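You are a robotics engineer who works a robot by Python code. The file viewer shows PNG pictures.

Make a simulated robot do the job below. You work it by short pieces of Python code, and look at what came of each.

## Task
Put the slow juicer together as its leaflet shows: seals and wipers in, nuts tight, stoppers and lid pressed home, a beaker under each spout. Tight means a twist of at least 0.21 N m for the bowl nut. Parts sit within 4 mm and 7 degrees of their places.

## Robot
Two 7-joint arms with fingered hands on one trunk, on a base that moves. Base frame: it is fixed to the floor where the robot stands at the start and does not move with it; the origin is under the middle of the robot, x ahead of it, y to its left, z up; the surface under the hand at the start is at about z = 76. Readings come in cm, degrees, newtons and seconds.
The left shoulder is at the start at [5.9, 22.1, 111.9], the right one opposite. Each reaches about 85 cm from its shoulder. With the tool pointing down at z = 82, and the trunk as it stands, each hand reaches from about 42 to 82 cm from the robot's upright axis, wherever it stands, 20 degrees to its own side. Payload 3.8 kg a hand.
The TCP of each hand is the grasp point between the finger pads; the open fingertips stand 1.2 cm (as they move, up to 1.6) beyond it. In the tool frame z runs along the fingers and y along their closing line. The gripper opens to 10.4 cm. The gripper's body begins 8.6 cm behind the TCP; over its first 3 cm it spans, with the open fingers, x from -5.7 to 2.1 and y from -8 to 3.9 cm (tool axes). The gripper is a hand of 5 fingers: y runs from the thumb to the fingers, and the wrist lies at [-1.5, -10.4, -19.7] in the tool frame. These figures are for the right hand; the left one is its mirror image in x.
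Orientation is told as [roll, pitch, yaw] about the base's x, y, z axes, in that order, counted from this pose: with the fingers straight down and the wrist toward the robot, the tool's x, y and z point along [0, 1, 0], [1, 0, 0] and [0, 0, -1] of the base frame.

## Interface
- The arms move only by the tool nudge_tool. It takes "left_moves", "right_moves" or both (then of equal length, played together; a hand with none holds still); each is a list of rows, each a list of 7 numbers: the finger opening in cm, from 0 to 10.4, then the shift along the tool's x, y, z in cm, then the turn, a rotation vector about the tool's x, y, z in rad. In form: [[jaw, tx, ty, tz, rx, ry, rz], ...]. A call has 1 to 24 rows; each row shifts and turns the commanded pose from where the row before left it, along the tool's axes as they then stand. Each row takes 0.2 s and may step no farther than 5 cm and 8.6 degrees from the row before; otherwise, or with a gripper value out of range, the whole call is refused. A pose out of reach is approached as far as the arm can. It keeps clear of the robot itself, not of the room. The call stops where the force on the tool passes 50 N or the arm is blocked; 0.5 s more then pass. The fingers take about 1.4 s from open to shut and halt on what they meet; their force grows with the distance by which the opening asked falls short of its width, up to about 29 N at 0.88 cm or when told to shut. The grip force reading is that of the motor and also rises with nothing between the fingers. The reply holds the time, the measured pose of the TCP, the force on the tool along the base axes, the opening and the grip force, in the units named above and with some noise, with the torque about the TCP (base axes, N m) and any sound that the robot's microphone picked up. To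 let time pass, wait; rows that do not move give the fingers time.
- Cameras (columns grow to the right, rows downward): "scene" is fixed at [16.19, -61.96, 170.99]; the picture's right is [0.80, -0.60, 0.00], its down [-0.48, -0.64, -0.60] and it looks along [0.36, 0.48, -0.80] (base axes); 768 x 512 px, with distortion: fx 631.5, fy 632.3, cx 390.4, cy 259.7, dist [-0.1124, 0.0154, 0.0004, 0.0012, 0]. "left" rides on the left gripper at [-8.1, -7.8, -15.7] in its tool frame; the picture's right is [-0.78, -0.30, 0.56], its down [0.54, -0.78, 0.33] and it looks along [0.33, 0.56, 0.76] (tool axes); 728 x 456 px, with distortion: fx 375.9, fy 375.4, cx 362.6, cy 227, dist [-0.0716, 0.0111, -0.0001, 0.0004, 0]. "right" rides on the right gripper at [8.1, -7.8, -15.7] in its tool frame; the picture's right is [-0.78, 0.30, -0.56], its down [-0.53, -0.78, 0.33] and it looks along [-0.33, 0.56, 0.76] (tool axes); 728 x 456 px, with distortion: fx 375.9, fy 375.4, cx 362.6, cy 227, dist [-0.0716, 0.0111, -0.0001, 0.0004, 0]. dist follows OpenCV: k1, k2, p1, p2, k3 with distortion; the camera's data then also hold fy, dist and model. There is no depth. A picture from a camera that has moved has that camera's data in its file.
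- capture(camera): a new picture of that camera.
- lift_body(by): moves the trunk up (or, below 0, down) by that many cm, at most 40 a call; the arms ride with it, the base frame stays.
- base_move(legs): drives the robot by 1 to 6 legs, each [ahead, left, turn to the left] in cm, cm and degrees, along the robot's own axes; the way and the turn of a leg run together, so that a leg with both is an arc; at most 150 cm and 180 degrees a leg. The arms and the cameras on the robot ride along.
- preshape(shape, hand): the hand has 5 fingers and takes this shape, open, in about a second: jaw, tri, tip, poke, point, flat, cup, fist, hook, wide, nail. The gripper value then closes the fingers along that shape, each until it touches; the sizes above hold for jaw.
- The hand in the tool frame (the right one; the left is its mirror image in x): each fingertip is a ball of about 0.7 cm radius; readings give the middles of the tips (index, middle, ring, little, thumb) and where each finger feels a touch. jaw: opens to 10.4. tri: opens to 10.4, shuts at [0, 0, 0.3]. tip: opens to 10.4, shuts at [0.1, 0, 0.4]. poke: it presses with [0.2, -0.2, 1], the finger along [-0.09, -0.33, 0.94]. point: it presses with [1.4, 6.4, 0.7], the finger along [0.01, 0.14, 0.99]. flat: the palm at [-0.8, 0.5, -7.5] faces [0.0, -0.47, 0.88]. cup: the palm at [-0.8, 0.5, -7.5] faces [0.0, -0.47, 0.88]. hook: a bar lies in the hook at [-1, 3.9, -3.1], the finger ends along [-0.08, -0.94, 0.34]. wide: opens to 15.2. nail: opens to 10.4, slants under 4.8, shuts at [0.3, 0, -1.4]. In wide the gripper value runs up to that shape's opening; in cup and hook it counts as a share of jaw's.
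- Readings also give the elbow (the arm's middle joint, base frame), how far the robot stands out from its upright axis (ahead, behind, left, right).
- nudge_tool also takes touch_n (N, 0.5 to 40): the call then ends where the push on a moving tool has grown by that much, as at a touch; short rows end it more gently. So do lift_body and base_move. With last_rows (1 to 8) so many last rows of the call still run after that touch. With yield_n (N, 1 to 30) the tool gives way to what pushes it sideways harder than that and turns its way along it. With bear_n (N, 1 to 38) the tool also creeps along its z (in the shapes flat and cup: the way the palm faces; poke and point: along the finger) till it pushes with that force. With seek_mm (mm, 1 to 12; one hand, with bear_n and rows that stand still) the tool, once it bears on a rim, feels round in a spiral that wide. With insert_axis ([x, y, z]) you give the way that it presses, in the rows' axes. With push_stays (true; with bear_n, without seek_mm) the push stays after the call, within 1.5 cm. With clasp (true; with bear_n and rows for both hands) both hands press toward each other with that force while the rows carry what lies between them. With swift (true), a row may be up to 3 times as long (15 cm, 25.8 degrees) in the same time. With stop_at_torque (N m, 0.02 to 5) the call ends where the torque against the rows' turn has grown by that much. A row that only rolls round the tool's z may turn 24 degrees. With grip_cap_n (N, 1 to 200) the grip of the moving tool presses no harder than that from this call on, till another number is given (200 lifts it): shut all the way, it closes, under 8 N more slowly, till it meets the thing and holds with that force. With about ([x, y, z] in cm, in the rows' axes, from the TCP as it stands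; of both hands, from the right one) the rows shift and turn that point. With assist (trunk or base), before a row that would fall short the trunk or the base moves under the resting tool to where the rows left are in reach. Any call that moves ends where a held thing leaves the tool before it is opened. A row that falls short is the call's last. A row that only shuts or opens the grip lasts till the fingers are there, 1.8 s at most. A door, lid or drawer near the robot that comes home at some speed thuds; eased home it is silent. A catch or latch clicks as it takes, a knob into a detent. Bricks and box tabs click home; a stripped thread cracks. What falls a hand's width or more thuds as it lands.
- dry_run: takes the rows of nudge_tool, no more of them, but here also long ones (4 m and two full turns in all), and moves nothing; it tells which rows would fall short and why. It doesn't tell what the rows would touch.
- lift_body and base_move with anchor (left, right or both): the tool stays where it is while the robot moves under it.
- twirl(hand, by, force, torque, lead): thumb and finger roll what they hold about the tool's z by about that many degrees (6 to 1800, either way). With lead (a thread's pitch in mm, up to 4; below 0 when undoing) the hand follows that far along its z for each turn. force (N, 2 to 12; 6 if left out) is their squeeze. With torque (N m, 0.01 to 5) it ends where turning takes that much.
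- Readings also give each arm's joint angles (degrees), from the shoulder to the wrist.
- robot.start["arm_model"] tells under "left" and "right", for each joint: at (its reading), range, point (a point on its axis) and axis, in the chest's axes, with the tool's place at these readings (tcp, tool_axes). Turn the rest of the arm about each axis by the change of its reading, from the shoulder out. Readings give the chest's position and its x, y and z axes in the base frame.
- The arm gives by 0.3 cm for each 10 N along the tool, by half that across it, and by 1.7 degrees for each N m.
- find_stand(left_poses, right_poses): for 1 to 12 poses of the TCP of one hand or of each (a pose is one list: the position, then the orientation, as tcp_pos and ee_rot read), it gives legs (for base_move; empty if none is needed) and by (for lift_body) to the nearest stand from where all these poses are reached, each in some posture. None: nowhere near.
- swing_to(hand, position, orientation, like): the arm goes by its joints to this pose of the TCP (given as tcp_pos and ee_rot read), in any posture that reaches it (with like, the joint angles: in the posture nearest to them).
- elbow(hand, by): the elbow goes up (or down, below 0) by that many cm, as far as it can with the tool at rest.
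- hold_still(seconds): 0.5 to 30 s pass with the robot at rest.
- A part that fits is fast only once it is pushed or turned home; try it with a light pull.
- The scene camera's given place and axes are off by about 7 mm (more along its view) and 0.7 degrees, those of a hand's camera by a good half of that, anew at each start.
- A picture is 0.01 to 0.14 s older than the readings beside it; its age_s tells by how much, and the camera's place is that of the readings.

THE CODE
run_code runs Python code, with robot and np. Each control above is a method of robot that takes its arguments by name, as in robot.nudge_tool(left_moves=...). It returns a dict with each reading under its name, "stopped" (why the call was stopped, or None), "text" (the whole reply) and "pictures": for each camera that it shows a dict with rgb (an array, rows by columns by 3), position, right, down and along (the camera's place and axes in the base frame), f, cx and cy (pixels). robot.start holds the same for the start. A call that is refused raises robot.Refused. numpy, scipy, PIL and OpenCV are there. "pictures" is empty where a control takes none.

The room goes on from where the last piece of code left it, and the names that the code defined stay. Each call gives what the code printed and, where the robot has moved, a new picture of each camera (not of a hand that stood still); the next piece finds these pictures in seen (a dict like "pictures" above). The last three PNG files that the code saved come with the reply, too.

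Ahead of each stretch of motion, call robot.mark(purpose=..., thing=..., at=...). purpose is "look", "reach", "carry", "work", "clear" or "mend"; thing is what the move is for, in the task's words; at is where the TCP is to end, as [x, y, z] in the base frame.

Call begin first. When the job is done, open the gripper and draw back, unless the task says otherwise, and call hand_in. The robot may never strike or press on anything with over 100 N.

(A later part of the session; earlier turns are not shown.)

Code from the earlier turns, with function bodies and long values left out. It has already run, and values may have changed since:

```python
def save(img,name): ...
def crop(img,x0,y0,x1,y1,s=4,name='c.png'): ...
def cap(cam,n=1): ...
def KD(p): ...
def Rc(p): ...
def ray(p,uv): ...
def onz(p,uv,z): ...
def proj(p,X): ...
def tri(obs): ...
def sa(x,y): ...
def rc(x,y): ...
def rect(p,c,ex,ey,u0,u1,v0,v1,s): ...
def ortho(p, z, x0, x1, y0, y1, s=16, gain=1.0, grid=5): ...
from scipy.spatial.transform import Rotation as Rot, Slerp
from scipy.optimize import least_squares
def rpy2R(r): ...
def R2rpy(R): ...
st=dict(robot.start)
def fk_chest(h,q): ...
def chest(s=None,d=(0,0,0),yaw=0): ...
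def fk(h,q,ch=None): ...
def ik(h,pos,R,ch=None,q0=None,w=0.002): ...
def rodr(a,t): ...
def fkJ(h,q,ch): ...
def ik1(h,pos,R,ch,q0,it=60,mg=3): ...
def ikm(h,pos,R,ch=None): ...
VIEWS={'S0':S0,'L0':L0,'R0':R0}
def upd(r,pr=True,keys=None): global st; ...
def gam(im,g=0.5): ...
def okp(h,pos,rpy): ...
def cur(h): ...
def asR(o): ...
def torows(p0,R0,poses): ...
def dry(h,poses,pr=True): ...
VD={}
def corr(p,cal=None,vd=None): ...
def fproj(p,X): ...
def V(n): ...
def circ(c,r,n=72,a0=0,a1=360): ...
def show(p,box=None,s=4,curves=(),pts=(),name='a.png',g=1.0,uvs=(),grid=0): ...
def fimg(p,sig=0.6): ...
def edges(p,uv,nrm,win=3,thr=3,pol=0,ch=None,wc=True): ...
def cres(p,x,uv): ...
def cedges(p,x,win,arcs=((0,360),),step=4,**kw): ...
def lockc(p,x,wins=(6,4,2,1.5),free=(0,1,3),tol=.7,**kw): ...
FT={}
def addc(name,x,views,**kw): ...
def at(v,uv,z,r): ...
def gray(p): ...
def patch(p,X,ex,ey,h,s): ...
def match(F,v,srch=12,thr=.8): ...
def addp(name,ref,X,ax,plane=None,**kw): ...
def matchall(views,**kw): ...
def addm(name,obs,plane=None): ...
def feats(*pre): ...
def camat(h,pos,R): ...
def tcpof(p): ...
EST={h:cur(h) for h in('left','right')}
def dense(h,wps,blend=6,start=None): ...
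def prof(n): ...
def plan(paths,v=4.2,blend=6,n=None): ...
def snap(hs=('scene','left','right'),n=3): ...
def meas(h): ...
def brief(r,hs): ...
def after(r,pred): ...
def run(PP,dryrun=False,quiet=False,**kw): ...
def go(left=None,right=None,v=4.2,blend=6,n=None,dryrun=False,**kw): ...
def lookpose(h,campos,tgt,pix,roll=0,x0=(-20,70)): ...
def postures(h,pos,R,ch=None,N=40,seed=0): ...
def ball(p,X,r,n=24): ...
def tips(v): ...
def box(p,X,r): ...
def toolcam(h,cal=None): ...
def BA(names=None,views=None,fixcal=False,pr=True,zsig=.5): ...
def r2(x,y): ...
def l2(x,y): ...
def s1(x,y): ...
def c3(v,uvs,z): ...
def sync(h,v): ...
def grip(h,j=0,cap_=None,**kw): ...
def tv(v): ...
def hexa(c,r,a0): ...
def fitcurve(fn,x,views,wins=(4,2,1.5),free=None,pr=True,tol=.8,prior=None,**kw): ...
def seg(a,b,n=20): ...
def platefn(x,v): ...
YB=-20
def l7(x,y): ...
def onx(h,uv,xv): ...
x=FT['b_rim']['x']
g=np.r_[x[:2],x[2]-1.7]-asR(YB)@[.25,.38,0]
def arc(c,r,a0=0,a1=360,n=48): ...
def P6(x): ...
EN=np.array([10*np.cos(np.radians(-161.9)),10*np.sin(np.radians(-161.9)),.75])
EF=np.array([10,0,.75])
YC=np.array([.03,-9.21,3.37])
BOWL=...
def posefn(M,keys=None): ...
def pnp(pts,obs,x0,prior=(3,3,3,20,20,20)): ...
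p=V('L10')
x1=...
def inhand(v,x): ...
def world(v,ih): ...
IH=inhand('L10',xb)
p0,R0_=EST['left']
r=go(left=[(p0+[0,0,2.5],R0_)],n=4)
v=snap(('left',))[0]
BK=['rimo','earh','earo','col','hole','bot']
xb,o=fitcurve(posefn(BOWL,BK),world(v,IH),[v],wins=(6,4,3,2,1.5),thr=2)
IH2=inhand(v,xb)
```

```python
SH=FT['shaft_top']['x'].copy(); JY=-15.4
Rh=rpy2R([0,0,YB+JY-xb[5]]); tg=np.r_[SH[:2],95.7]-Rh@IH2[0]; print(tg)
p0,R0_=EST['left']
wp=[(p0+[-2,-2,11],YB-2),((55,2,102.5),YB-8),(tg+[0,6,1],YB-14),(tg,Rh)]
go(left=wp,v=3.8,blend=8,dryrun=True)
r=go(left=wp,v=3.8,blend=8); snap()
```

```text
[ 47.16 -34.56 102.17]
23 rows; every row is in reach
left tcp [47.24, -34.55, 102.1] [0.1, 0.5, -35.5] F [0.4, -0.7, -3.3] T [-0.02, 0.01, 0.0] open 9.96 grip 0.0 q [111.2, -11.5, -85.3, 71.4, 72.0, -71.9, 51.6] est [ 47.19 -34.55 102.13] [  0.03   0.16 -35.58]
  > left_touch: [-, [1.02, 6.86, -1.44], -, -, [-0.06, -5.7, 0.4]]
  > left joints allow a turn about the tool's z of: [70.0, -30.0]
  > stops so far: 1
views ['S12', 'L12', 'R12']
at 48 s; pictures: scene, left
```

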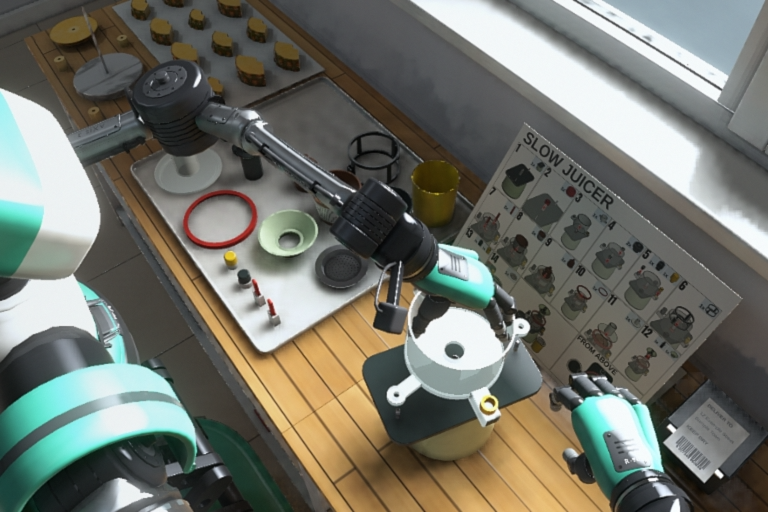

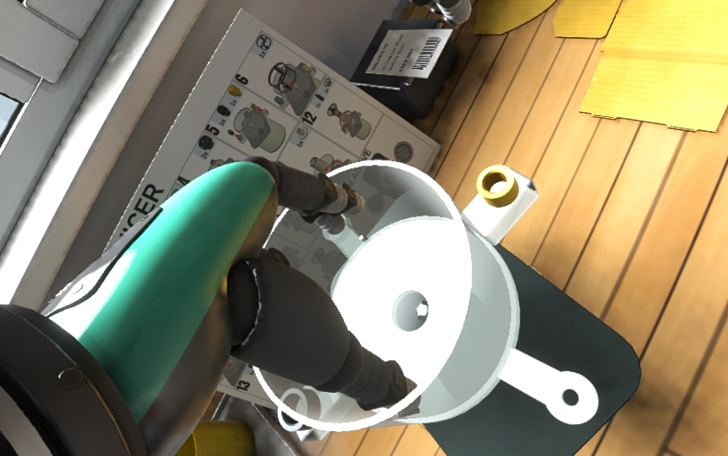

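```python
def reg(v,extra=None,srch=8,pr=True):
    "register one hand view against the fixed map (patch features), without changing the map"
    obs=[]
    for k,F in FT.items():
        if F['type']=='p' and 'ax' in F and 'sd' in F and len(F['obs'])>=2:
            u=match(F,v,srch=srch)
            if u is not None: obs.append((F['x'],u,.3))
    for X_,u in (extra or []): obs.append((np.array(X_,float),np.array(u,float),.6))
    if not obs: print(v,'no matches'); return
    Xs=np.array([o[0] for o in obs]); U=np.array([o[1] for o in obs]); sg=np.array([o[2] for o in obs])[:,None]
    def f(d): return np.r_[((fproj(corr(VIEWS[v],None,d),Xs)-U)/sg).ravel(),d/.1]
    s=least_squares(f,np.zeros(6),loss='soft_l1',f_scale=2); VD[v]=s.x
    if pr: print(v,'n',len(obs),'med',np.median(np.linalg.norm(fproj(V(v),Xs)-U,axis=1)).round(2),s.x)
reg('L12'); reg('R12')
BOWL['rimfull']=arc((0,0,8.38),6.63,0,360,60); BOWL['botR']=arc((0,0,0),6.63,190,250,14); BOWL['faro']=arc(EF,1.21,-110,110,12)
xb,o=fitcurve(posefn(BOWL,BK),world('L12',IH2),['L12'],wins=(5,3,2,1.5),thr=2)
cv_=posefn(BOWL,['rimfull','earh','farh','col','hole','botR','earo','faro'])(xb,0)
show(V('L12'),(240,140,620,440),3.5,curves=cv_,pts=[SH],name='a.png',g=1.3)
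show(V('R12'),(60,0,400,300),4,curves=cv_,name='b.png',g=1.3)
show(V('S12'),(375,280,545,440),7,curves=cv_,name='c.png',g=1.3)
```

```text
L12 n 12 med 0.12 [ 0.18  0.01 -0.07 -0.02  0.12  0.04]
R12 n 13 med 0.07 [ 0.02 -0.05 -0.02  0.06  0.02  0.02]
   L12 108 130 0.25
[ 47.71 -34.32  95.61   1.45   1.3  -15.75]
at 48 s; pictures: a.png, b.png, c.png
```

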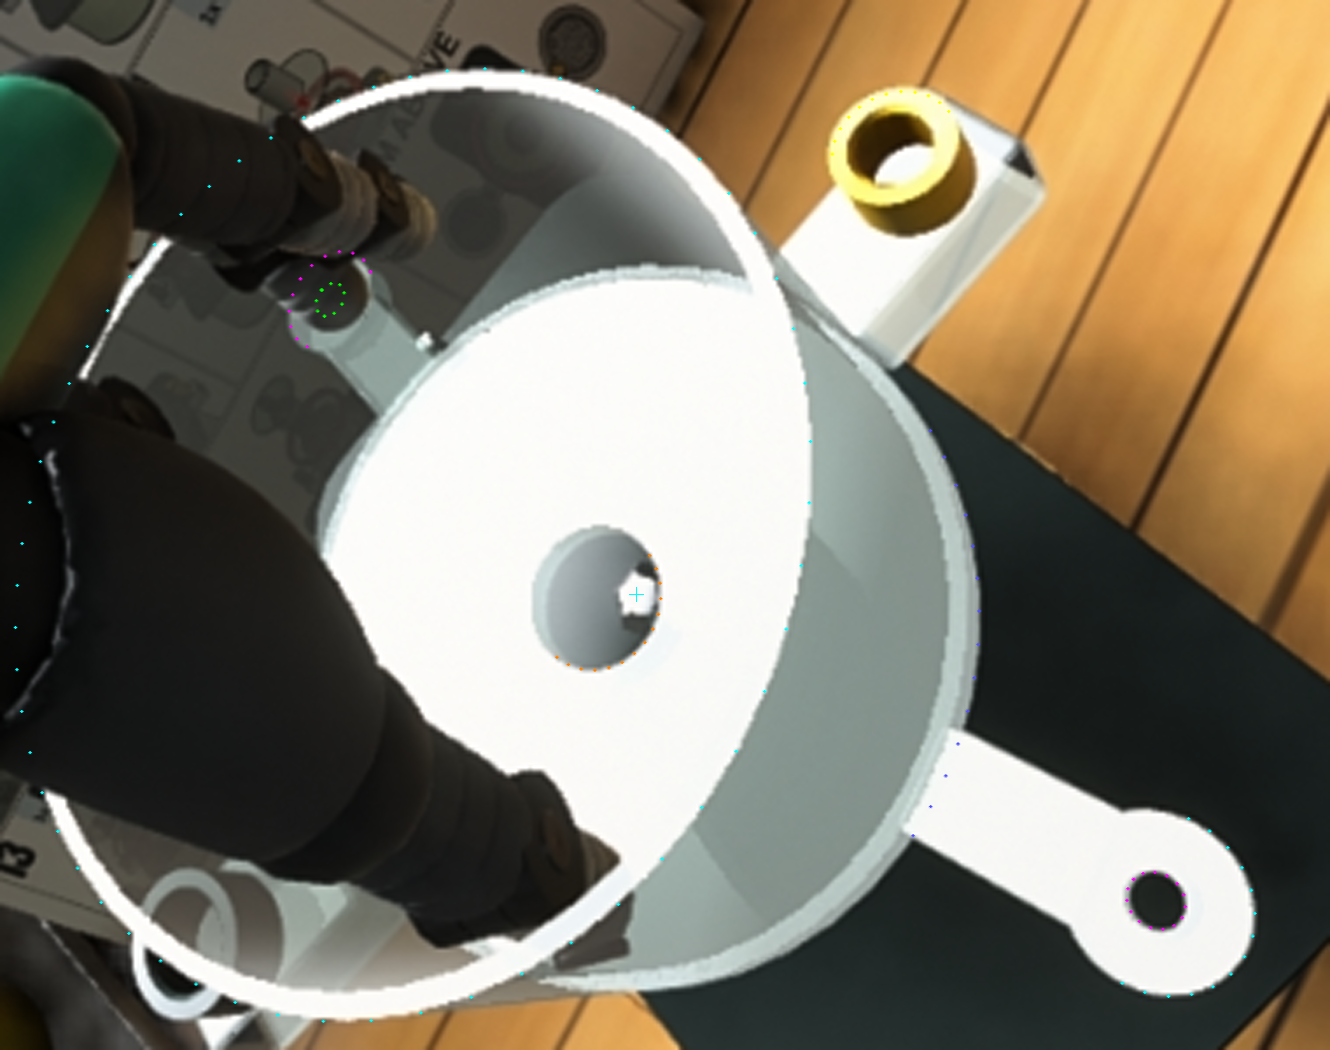

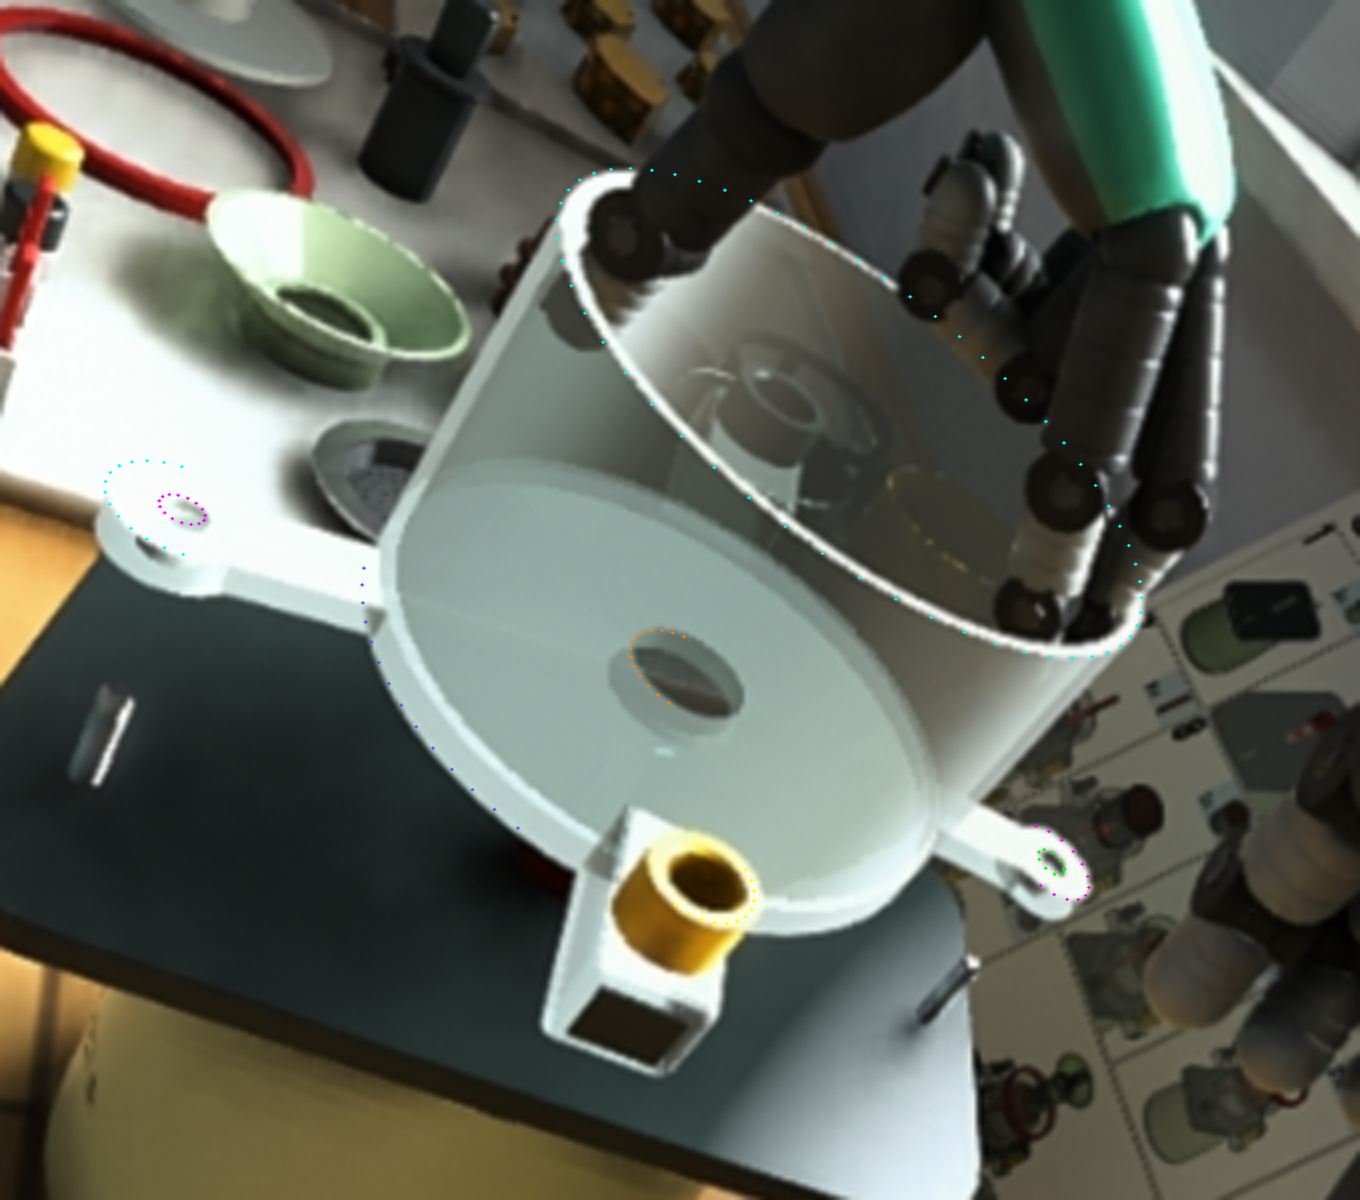

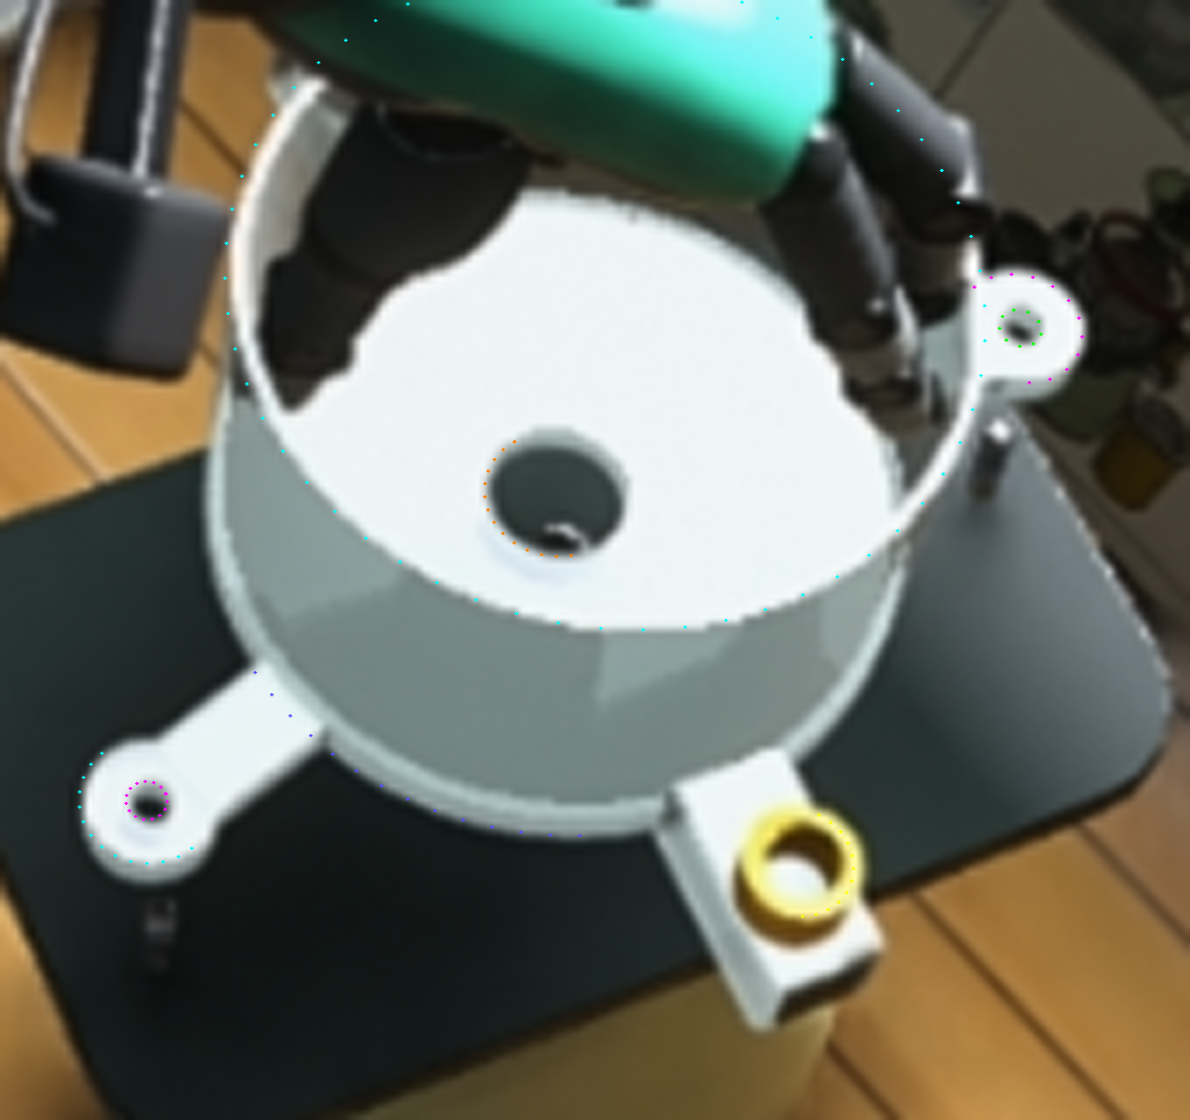

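```python
BKS=lambda l,r,s:{l:BK,r:['rimfull','farh','col','hole','botR','faro'],s:['rimfull','col','earo','faro','botR']}
xb,o=fitcurve(posefn(BOWL,BKS('L12','R12','S12')),xb,['L12','R12','S12'],wins=(2,1.5),thr=2)
def delta(h,x,xt):
    "hand pose (on the estimate) that takes the held thing from pose x to pose xt"
    p,R=P6(x); pt,Rt=P6(xt); D=Rt@R.T; p0,R0=EST[h]; return pt+D@(p0-p),D@R0
ns,fs=FT['nstud']['x'],FT['fstud']['x']
def f(v):
    R=Rot.from_euler('z',v[2],degrees=True).as_matrix()[:2,:2]; return np.r_[v[:2]+R@EN[:2]-ns[:2],v[:2]+R@EF[:2]-fs[:2],v[:2]-SH[:2]]
s=least_squares(f,[47.8,-34.7,-15.4]); print(s.x,s.fun); BT=s.x
pt,Rt=delta('left',xb,[BT[0],BT[1],92.75,0,0,BT[2]])
r=go(left=[(pt+[0,0,2.2],Rt),(pt,Rt)],n=6,blend=.3,touch_n=4)
s_,l_,r_=snap(); reg(l_); reg(r_)
xb,o=fitcurve(posefn(BOWL,BKS(l_,r_,s_)),[BT[0],BT[1],92.75,0,0,BT[2]],[l_,r_,s_],wins=(4,3,2,1.5),thr=2)
p,R=P6(xb); print('near',p+R@(EN*[1,1,0])-ns,'far',p+R@(EF*[1,1,0])-fs)
cv_=posefn(BOWL,['rimfull','earh','farh','col','hole','botR','earo','faro'])(xb,0)
show(V(l_),(500,340,620,440),9,curves=cv_,pts=[ns],name='a.png',g=1.3)
show(V(r_),(60,60,400,320),4,curves=cv_,name='b.png',g=1.3)
```

```text
L12 106 130 0.25
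   R12 76 122 0.42
   S12 76 112 0.48
[ 47.72 -34.32  95.62   1.5    1.28 -15.73]
[ 47.85 -34.62 -15.39] [ 0.01 -0.01  0.01 -0.01 -0.02  0.02]
left tcp [47.29, -34.66, 99.19] [-1.1, -1.3, -35.4] F [0.5, -0.4, -3.8] T [0.02, 0.04, -0.02] open 9.96 grip 0.0 q [108.1, -9.8, -87.5, 75.1, 67.8, -68.4, 55.2] est [ 47.25 -34.61  99.22] [ -0.98  -1.45 -35.27]
  > left_touch: [-, [0.97, 6.88, -1.27], -, -, [-0.02, -5.81, 0.29]]
  > left joints allow a turn about the tool's z of: [80.0, -40.0]
  > stops so far: 1
views ['S13', 'L13', 'R13']
L13 n 15 med 0.06 [ 0.06 -0.11 -0.04  0.14  0.06 -0.06]
R13 n 15 med 0.09 [ 0.01 -0.05 -0.04  0.05  0.03  0.03]
   L13 108 130 0.27
   R13 74 122 0.29
   S13 69 112 0.37
[ 47.94 -34.53  92.72   0.4    0.25 -15.66]
near [0.1  0.12 0.51] far [0.08 0.03 0.44]
at 50 s; pictures: scene, left, a.png, b.png
```

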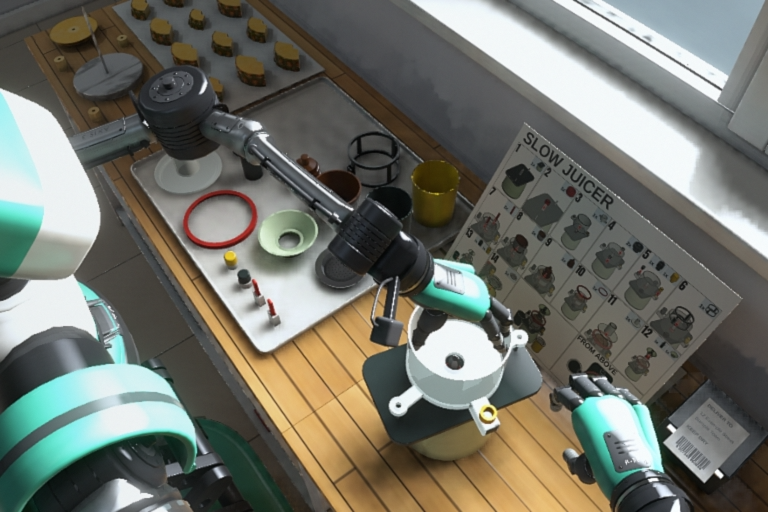

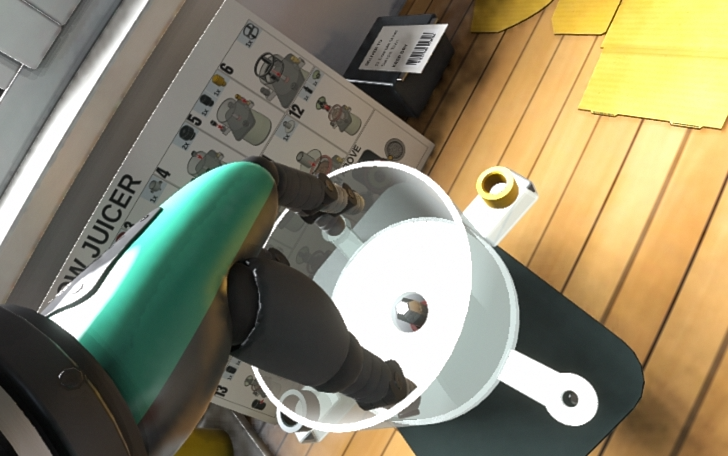

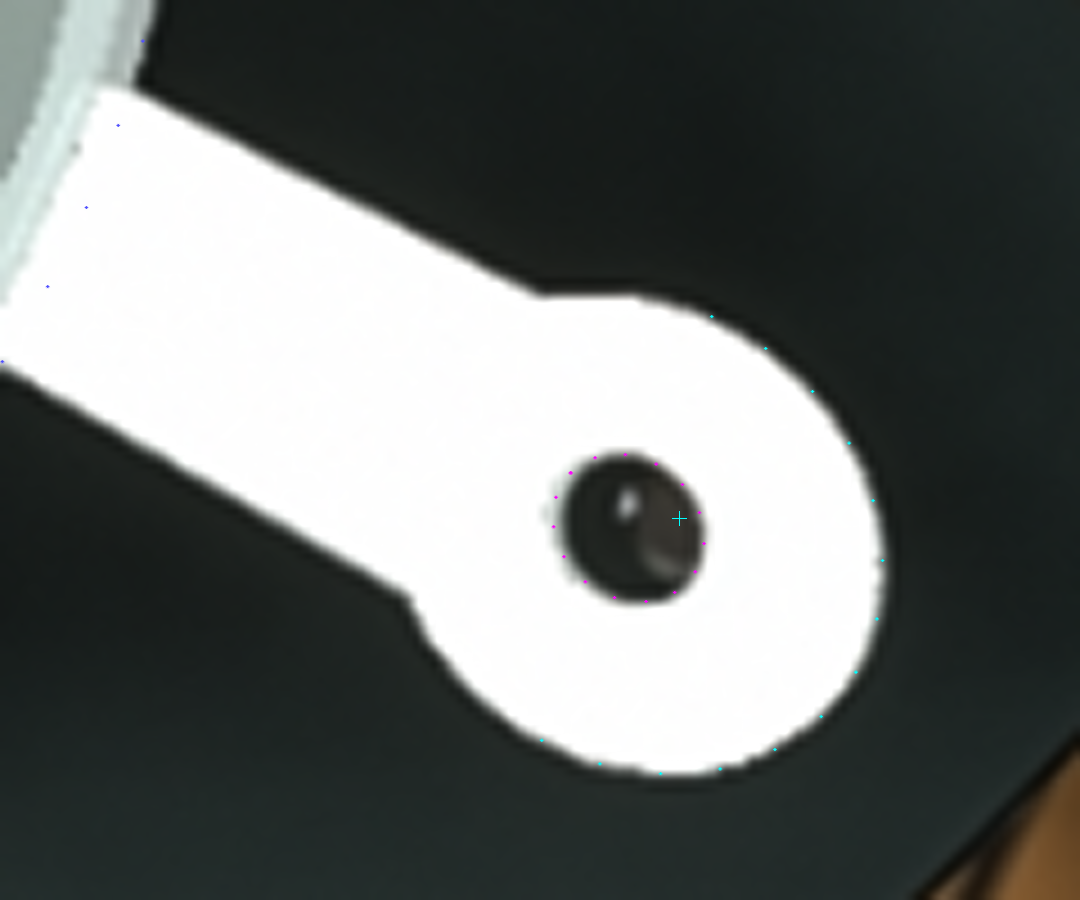

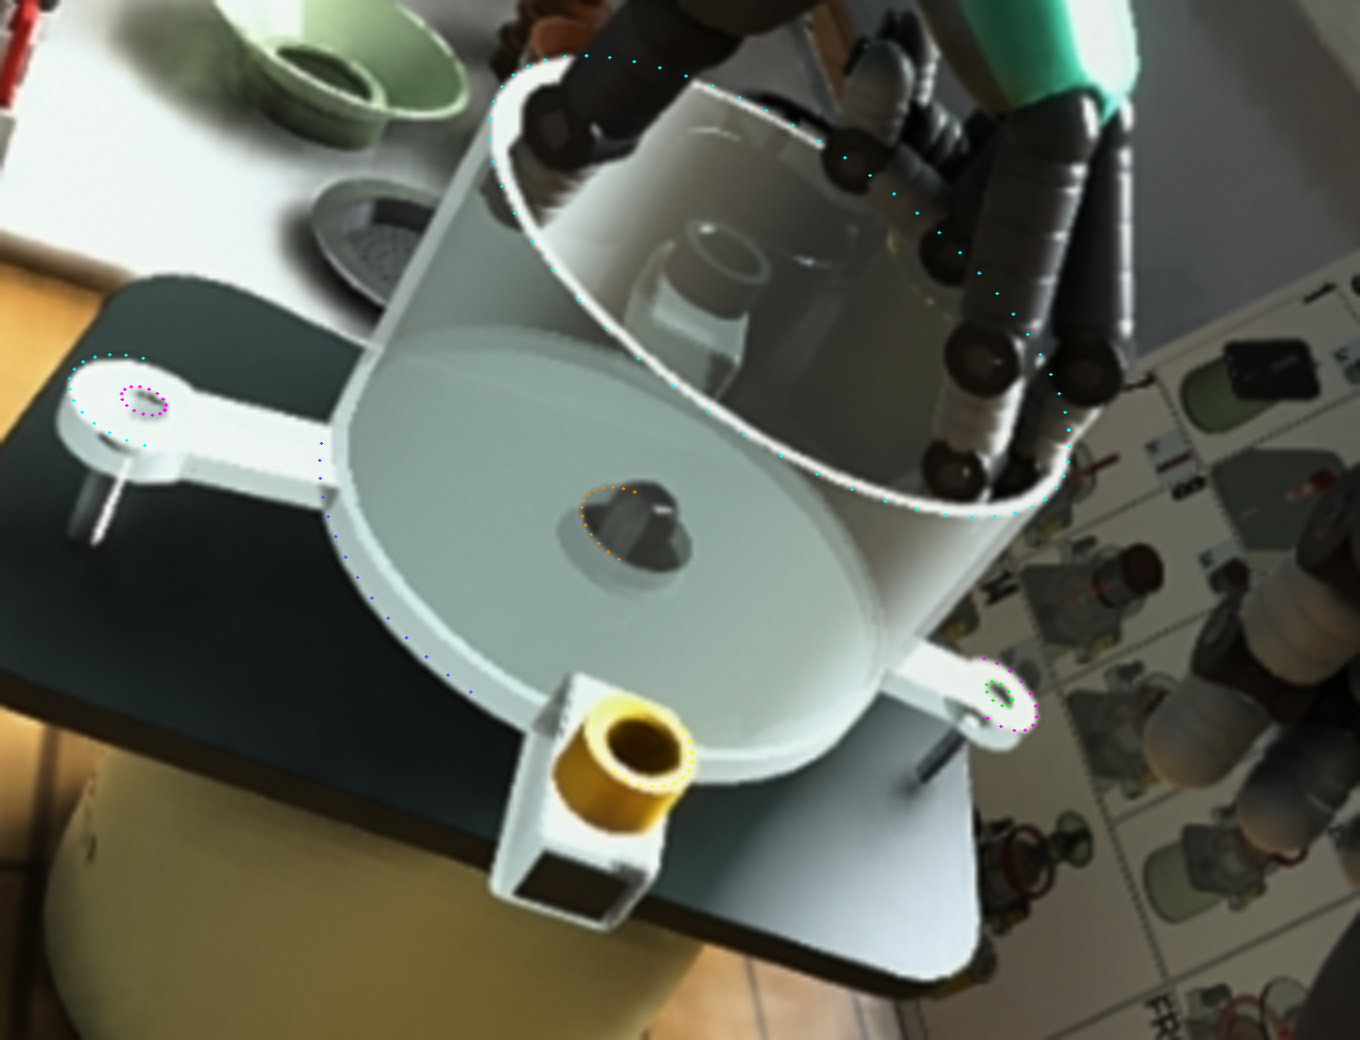

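```python
pt,Rt=delta('left',xb,[BT[0],BT[1],92.45,0,0,BT[2]])
r=go(left=[(pt,Rt),(pt+[0,0,-3.0],Rt)],v=.35,blend=.1,touch_n=6)
s_,l_,r_=snap(); reg(l_); reg(r_)
z=92.45-(pt[2]-EST['left'][0][2])
xb,o=fitcurve(posefn(BOWL,BKS(l_,r_,s_)),[BT[0],BT[1],z,0,0,BT[2]],[l_,r_,s_],wins=(4,3,2,1.5),thr=2)
cv_=posefn(BOWL,['rimfull','earh','farh','col','hole','botR','earo','faro'])(xb,0)
show(V(r_),(50,80,400,340),4,curves=cv_,name='b.png',g=1.3)
```

```text
left tcp [47.11, -34.75, 96.66] [-1.6, -1.6, -35.2] F [1.1, -0.7, 0.9] T [0.04, 0.02, 0.01] open 9.96 grip 0.1 q [107.6, -9.4, -90.4, 76.5, 66.8, -65.9, 58.1] est [ 47.14 -34.76  96.59] [ -1.58  -1.57 -35.06]
  > left_touch: [-, [0.99, 6.99, -1.2], -, -, [-0.05, -5.71, 0.3]]
  > left joints allow a turn about the tool's z of: [80.0, -40.0]
  > stops so far: 1
  > stopped in row 12 (left hand): the force on the tool changed by as much as was asked; the commanded pose now lies on the row's line, as far along as the tool got
views ['S14', 'L14', 'R14']
L14 n 17 med 0.05 [ 0.02  0.01 -0.01  0.02  0.02 -0.04]
R14 n 17 med 0.08 [ 0.02 -0.05 -0.02  0.05  0.03  0.01]
   L14 106 130 0.35
   R14 74 122 0.29
   S14 81 112 0.3
[ 47.8  -34.75  90.06  -0.04   0.14 -15.09]
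at 53 s; pictures: scene, left, b.png
```

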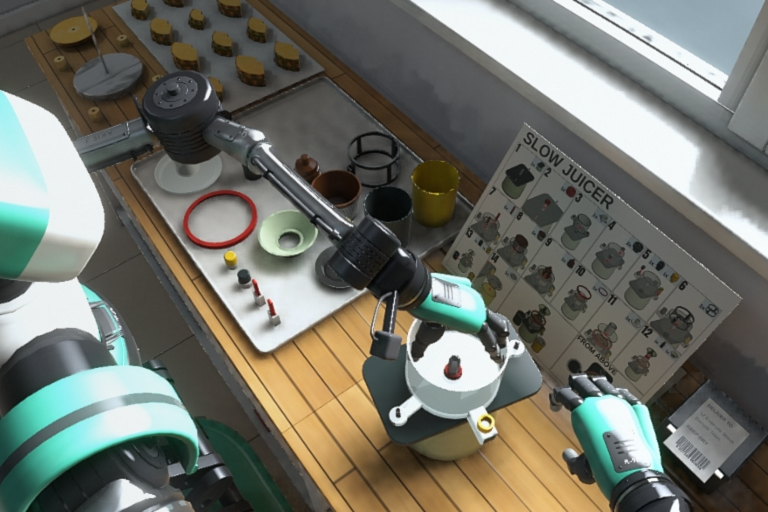

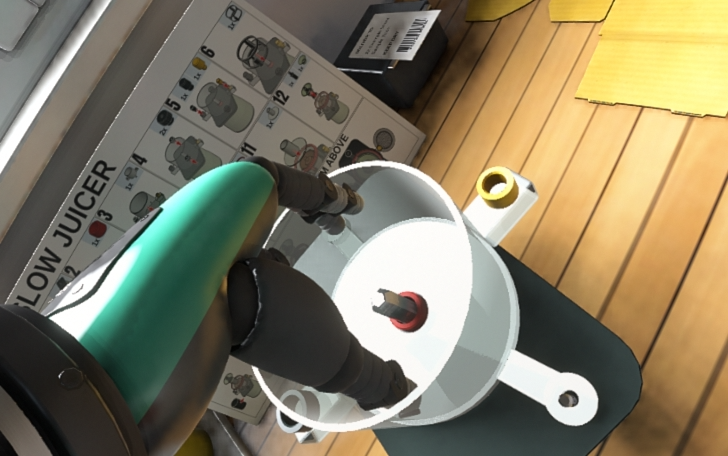

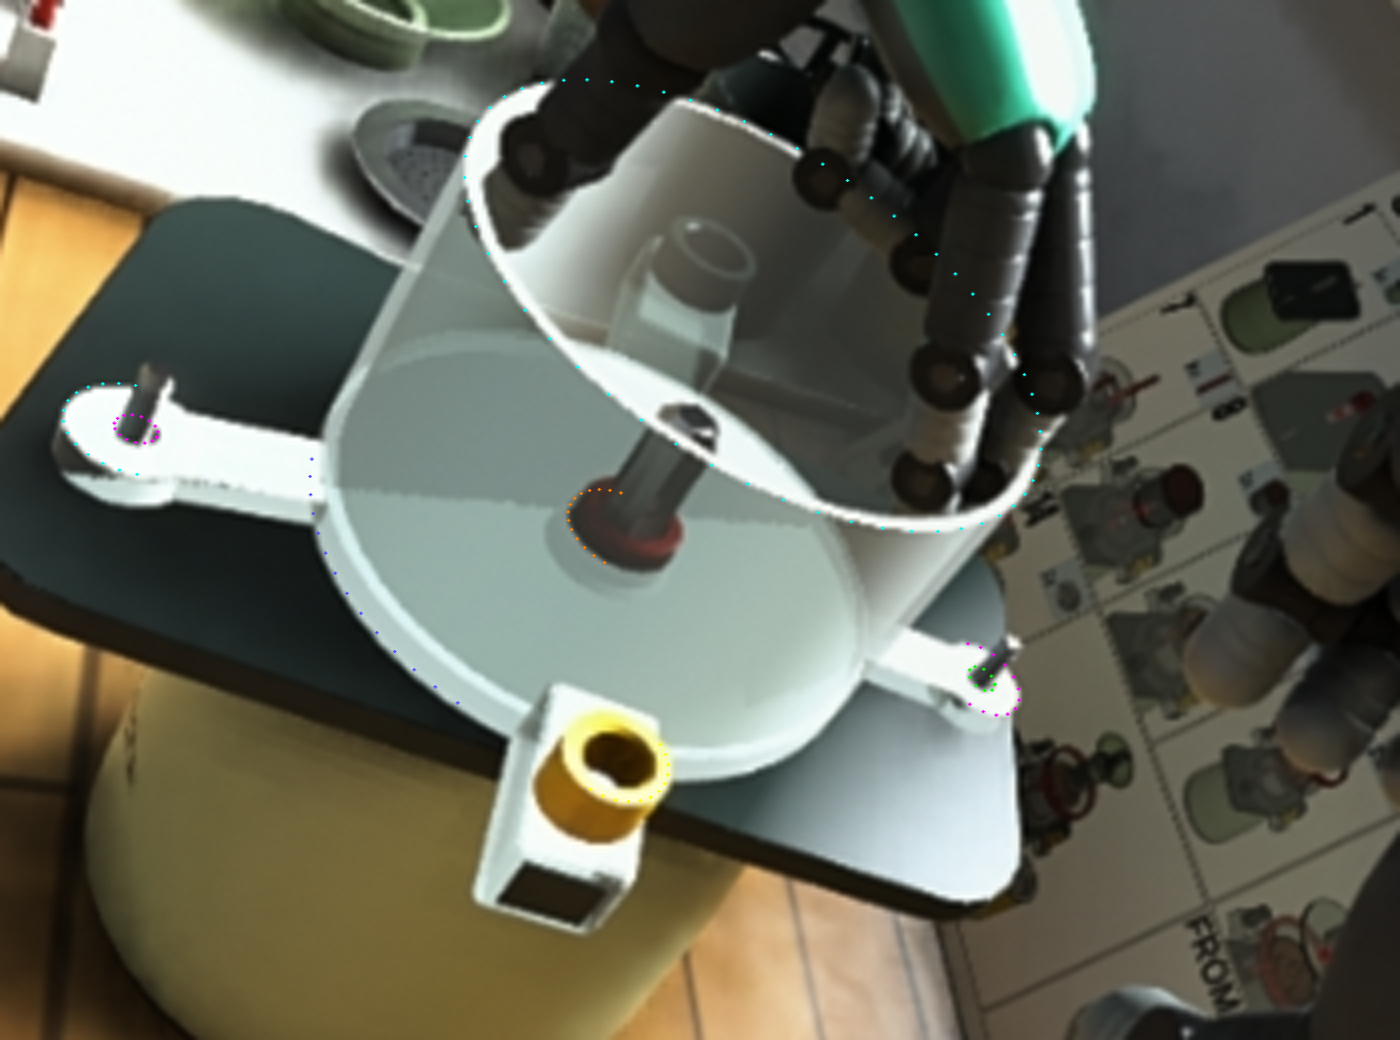

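```python
XB=xb.copy()
show(V('S2'),(205,115,275,190),14,name='a.png',g=.55,grid=10)
show(V('L0'),(305,405,445,456),9,name='b.png',g=.5,grid=10)
show(V('L2'),(170,345,260,456),9,name='c.png',g=.5,grid=10)
```

```text
at 53 s; pictures: a.png, b.png, c.png
```

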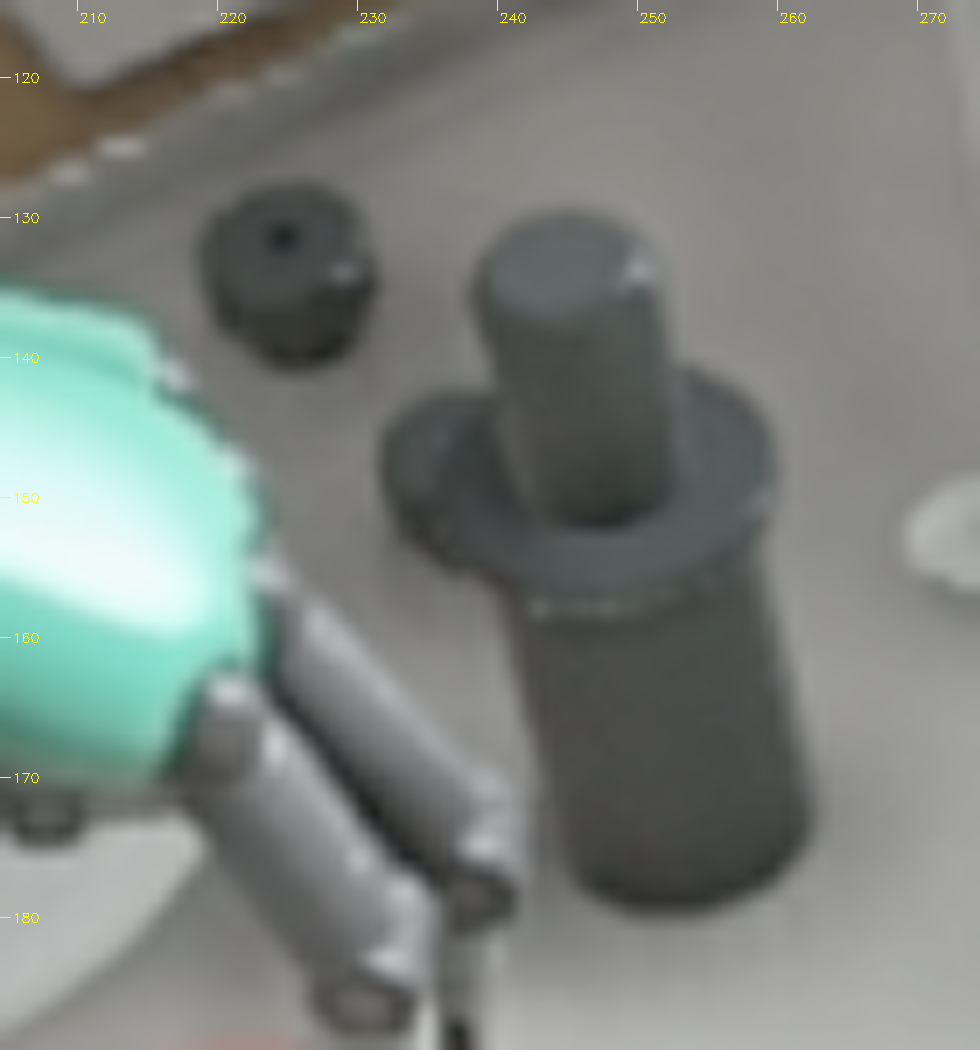

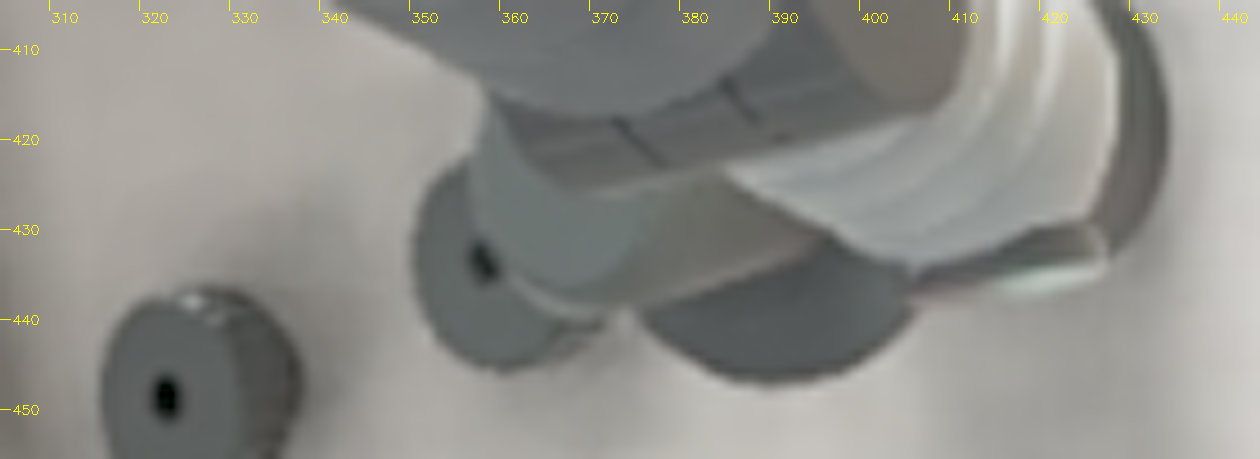

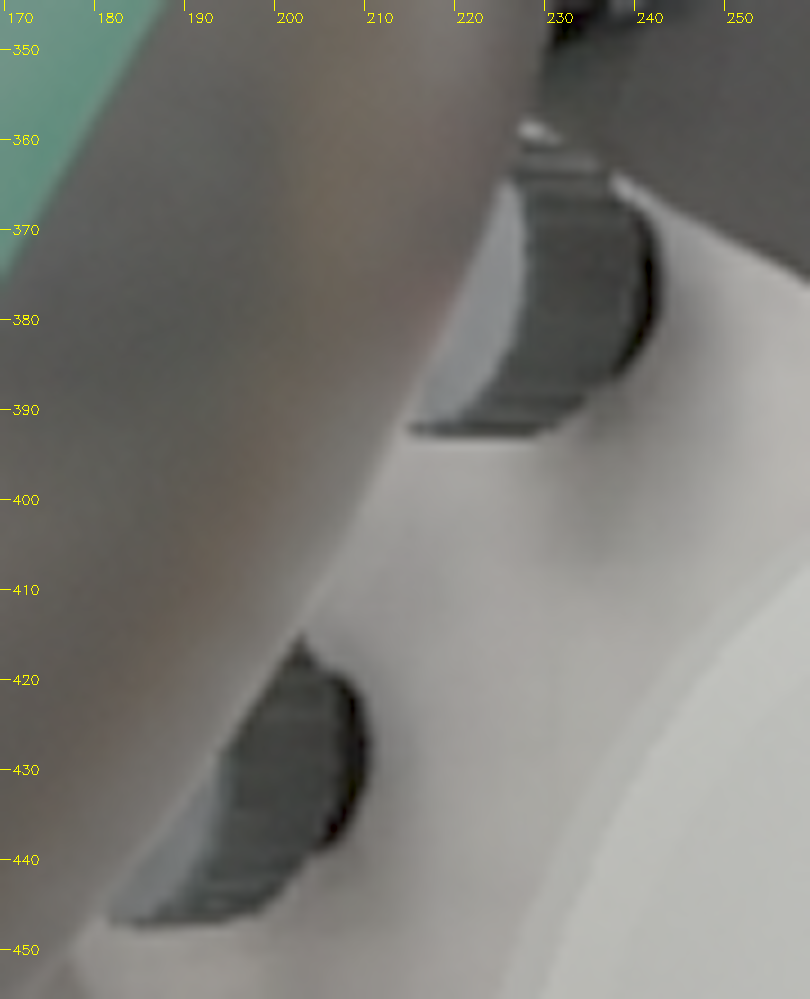

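```python
addm('nut1',{'S2':(224.7,131.3),'L0':(323,448.7)}); print(FT['nut1']['x'])
n2=onz(V('L0'),(358.2,433.6),FT['nut1']['x'][2]); print(n2)
N1=FT['nut1']['x'].copy(); N2=n2
print(tri([(V('S2'),(244.8,133.3)),(V('L0'),(367,427.5)),(V('L1'),(302,449))]))
show(V('L2'),(170,345,260,456),7,curves=[circ(N1,1.3,24),circ(N2,1.3,24),circ(N1-[0,0,1.1],1.3,24),circ(N2-[0,0,1.1],1.3,24),circ(np.r_[N1[:2],76.47],1.0,24),circ(np.r_[N2[:2],76.47],1.0,24)],name='c.png',g=.5)
A_=np.array([35,-14,77.5])
print('R near'); dry('right',[((40,-45,106),20),((36,-25,104),-30),(A_+[0,0,10],-60),(A_,-60),(A_+[0,0,18],-70),((37.8,-35.1,96),-87),((37.8,-35.1,92),-87)])
print('R far'); dry('right',[((57.5,-40,106),70),((57.5,-37.3,96),75),((57.5,-37.3,92),75)])
print('L near'); dry('left',[((47,-34,104),-30),((37.8,-35.1,104),30),((37.8,-35.1,94),65)])
```

```text
[50.69 42.09 78.54]
[50.77 36.36 78.54]
(array([50.12, 29.09, 87.37]), [array([-0.2,  0.4]), array([ 0.1, -3.4]), array([-0.8,  2.6])])
R near
right hand would fall short: row 2, 3, 4, 5, 6, 7 (row 2: the arm would meet the other arm; short by 8.9 cm and 22.0 degrees; the last pose is in reach with the trunk moved by 5.0 cm; with assist the robot looks for a place from which the rows are in reach)
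right fingertips at the last pose, as now bent (base frame): [[38.6, -37.6, 91.7], [36.9, -37.7, 91.8], [35.3, -37.9, 92.1], [33.7, -38.1, 93.3], [37.7, -32.2, 91.8]]
R far
every row is in reach
right fingertips at the last pose, as now bent (base frame): [[57.7, -34.4, 91.7], [59.4, -34.9, 91.8], [60.9, -35.2, 92.1], [62.5, -35.5, 93.3], [56.9, -39.9, 91.8]]
L near
left hand would fall short: row 2, 3 (row 2: joint 2 at its end (1 is at the shoulder); short by 4.1 cm and 26.0 degrees; no clear posture reaches the last pose from here; it does with the base 0.0 cm ahead and -20.0 to the left; with assist the robot looks for a place from which the rows are in reach)
left fingertips at the last pose, as now bent (base frame): [[41.1, -30.0, 93.6], [39.3, -29.5, 93.4], [35.2, -34.6, 99.4], [34.1, -34.2, 100.1], [35.6, -39.5, 93.5]]
at 53 s; pictures: scene, c.png
```

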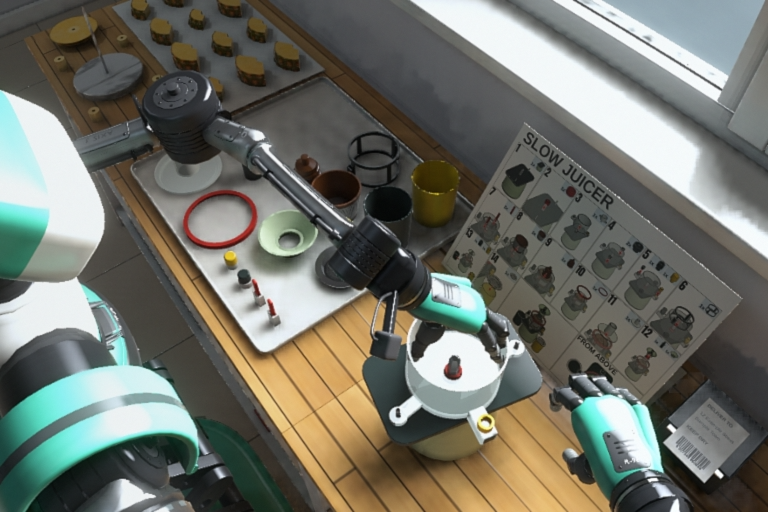

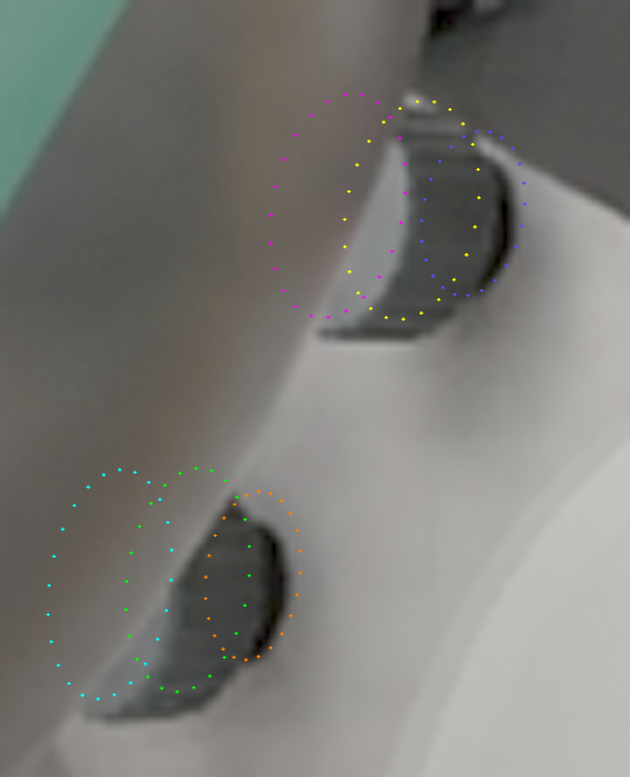

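```python
p0,R0_=EST['left']
robot.mark(purpose='clear',thing='bowl',at=(p0+[0,0,6]).tolist())
grip('left',7.0)
YN=-8
robot.mark(purpose='reach',thing='bowl nut',at=[N2[0],N2[1],78.3])
wp=[(p0+[0,0,7.5],-35,7),((48,-10,104),-25,6),((50.5,37,99),YN,4.8),((N2[0],N2[1],84),YN,4.6)]
go(left=wp,dryrun=True,blend=7)
r=go(left=wp,blend=7); snap()
```

```text
left tcp [47.09, -34.74, 96.6] [-1.6, -1.6, -35.1] F [-0.3, -0.7, 0.6] T [0.02, 0.01, -0.04] open 7.58 grip 4.8 q [107.6, -9.3, -90.5, 76.8, 66.6, -65.8, 58.3] est [ 47.13 -34.71  96.58] [ -1.58  -1.59 -35.04]
  > left_mean force: [0.38, 0.17, 0.66]
  > left_touch: [-, -, -, -, [0.03, -5.58, -1.92]]
  > right_mean force: [0.24, -0.01, 0.23]
  > left joints allow a turn about the tool's z of: [80.0, -40.0]
  > stops so far: 1
[[-0.9, 4.38, 0.38], [0.89, 4.37, 0.38], [2.54, -0.76, -5.48], [3.61, -0.77, -6.25], [-0.01, -4.45, 0.3]]
25 rows; every row is in reach
left tcp [50.91, 36.58, 83.94] [-0.2, -0.2, -8.3] F [-0.8, -0.5, -0.1] T [-0.02, 0.01, -0.02] open 4.72 grip 0.0 q [86.8, 90.1, -90.3, 100.7, 85.3, -39.6, 3.9] est [50.79 36.44 83.97] [-0.07 -0.07 -8.09]
  > left joints allow a turn about the tool's z of: [150.0, -170.0]
  > stops so far: 1
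views ['S15', 'L15', 'R15']
at 60 s; pictures: scene, left
```

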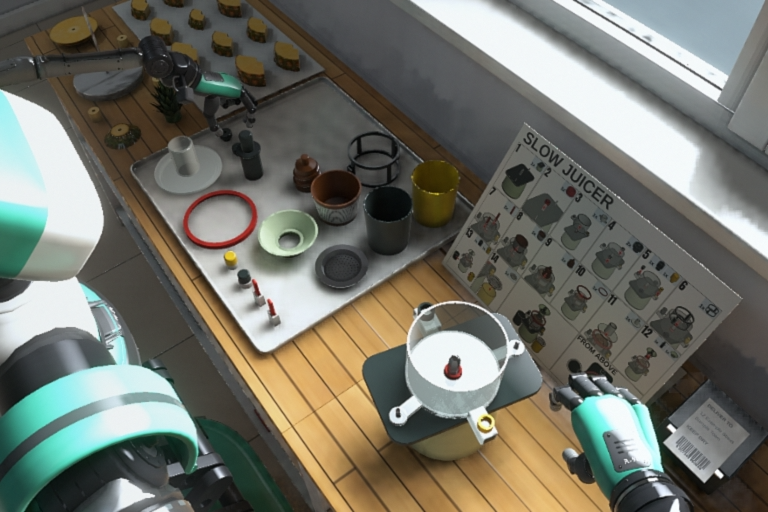

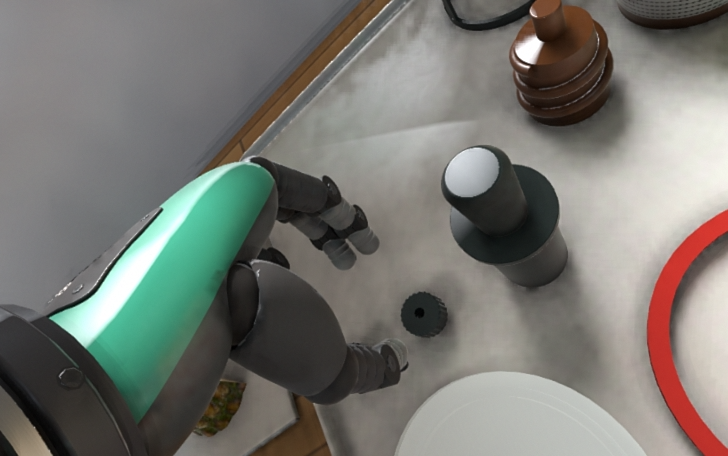

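```python
show(V('L15'),(380,120,600,350),5,curves=[circ(N2,1.35,24),circ(N2-[0,0,1.3],1.35,24)],name='a.png',g=.5,grid=20)
show(V('L15'),(490,0,630,135),7,pts=[FT['aug_top']['x']],name='b.png',g=.6,grid=20)
reg('R15'); xb,o=fitcurve(posefn(BOWL,BKS('L','R15','S15')),XB,['R15','S15'],wins=(2,1.5),thr=2)
show(V('R15'),(50,80,400,340),4,curves=posefn(BOWL,['rimfull','col'])(xb,0),name='c.png',g=1.1,grid=20)
```

```text
R15 n 18 med 0.09 [ 0.01 -0.05 -0.01  0.06  0.03  0.02]
   R15 91 122 0.33
   S15 101 112 0.28
[ 47.79 -34.79  90.09  -0.09   0.15 -14.77]
at 60 s; pictures: a.png, b.png, c.png
```

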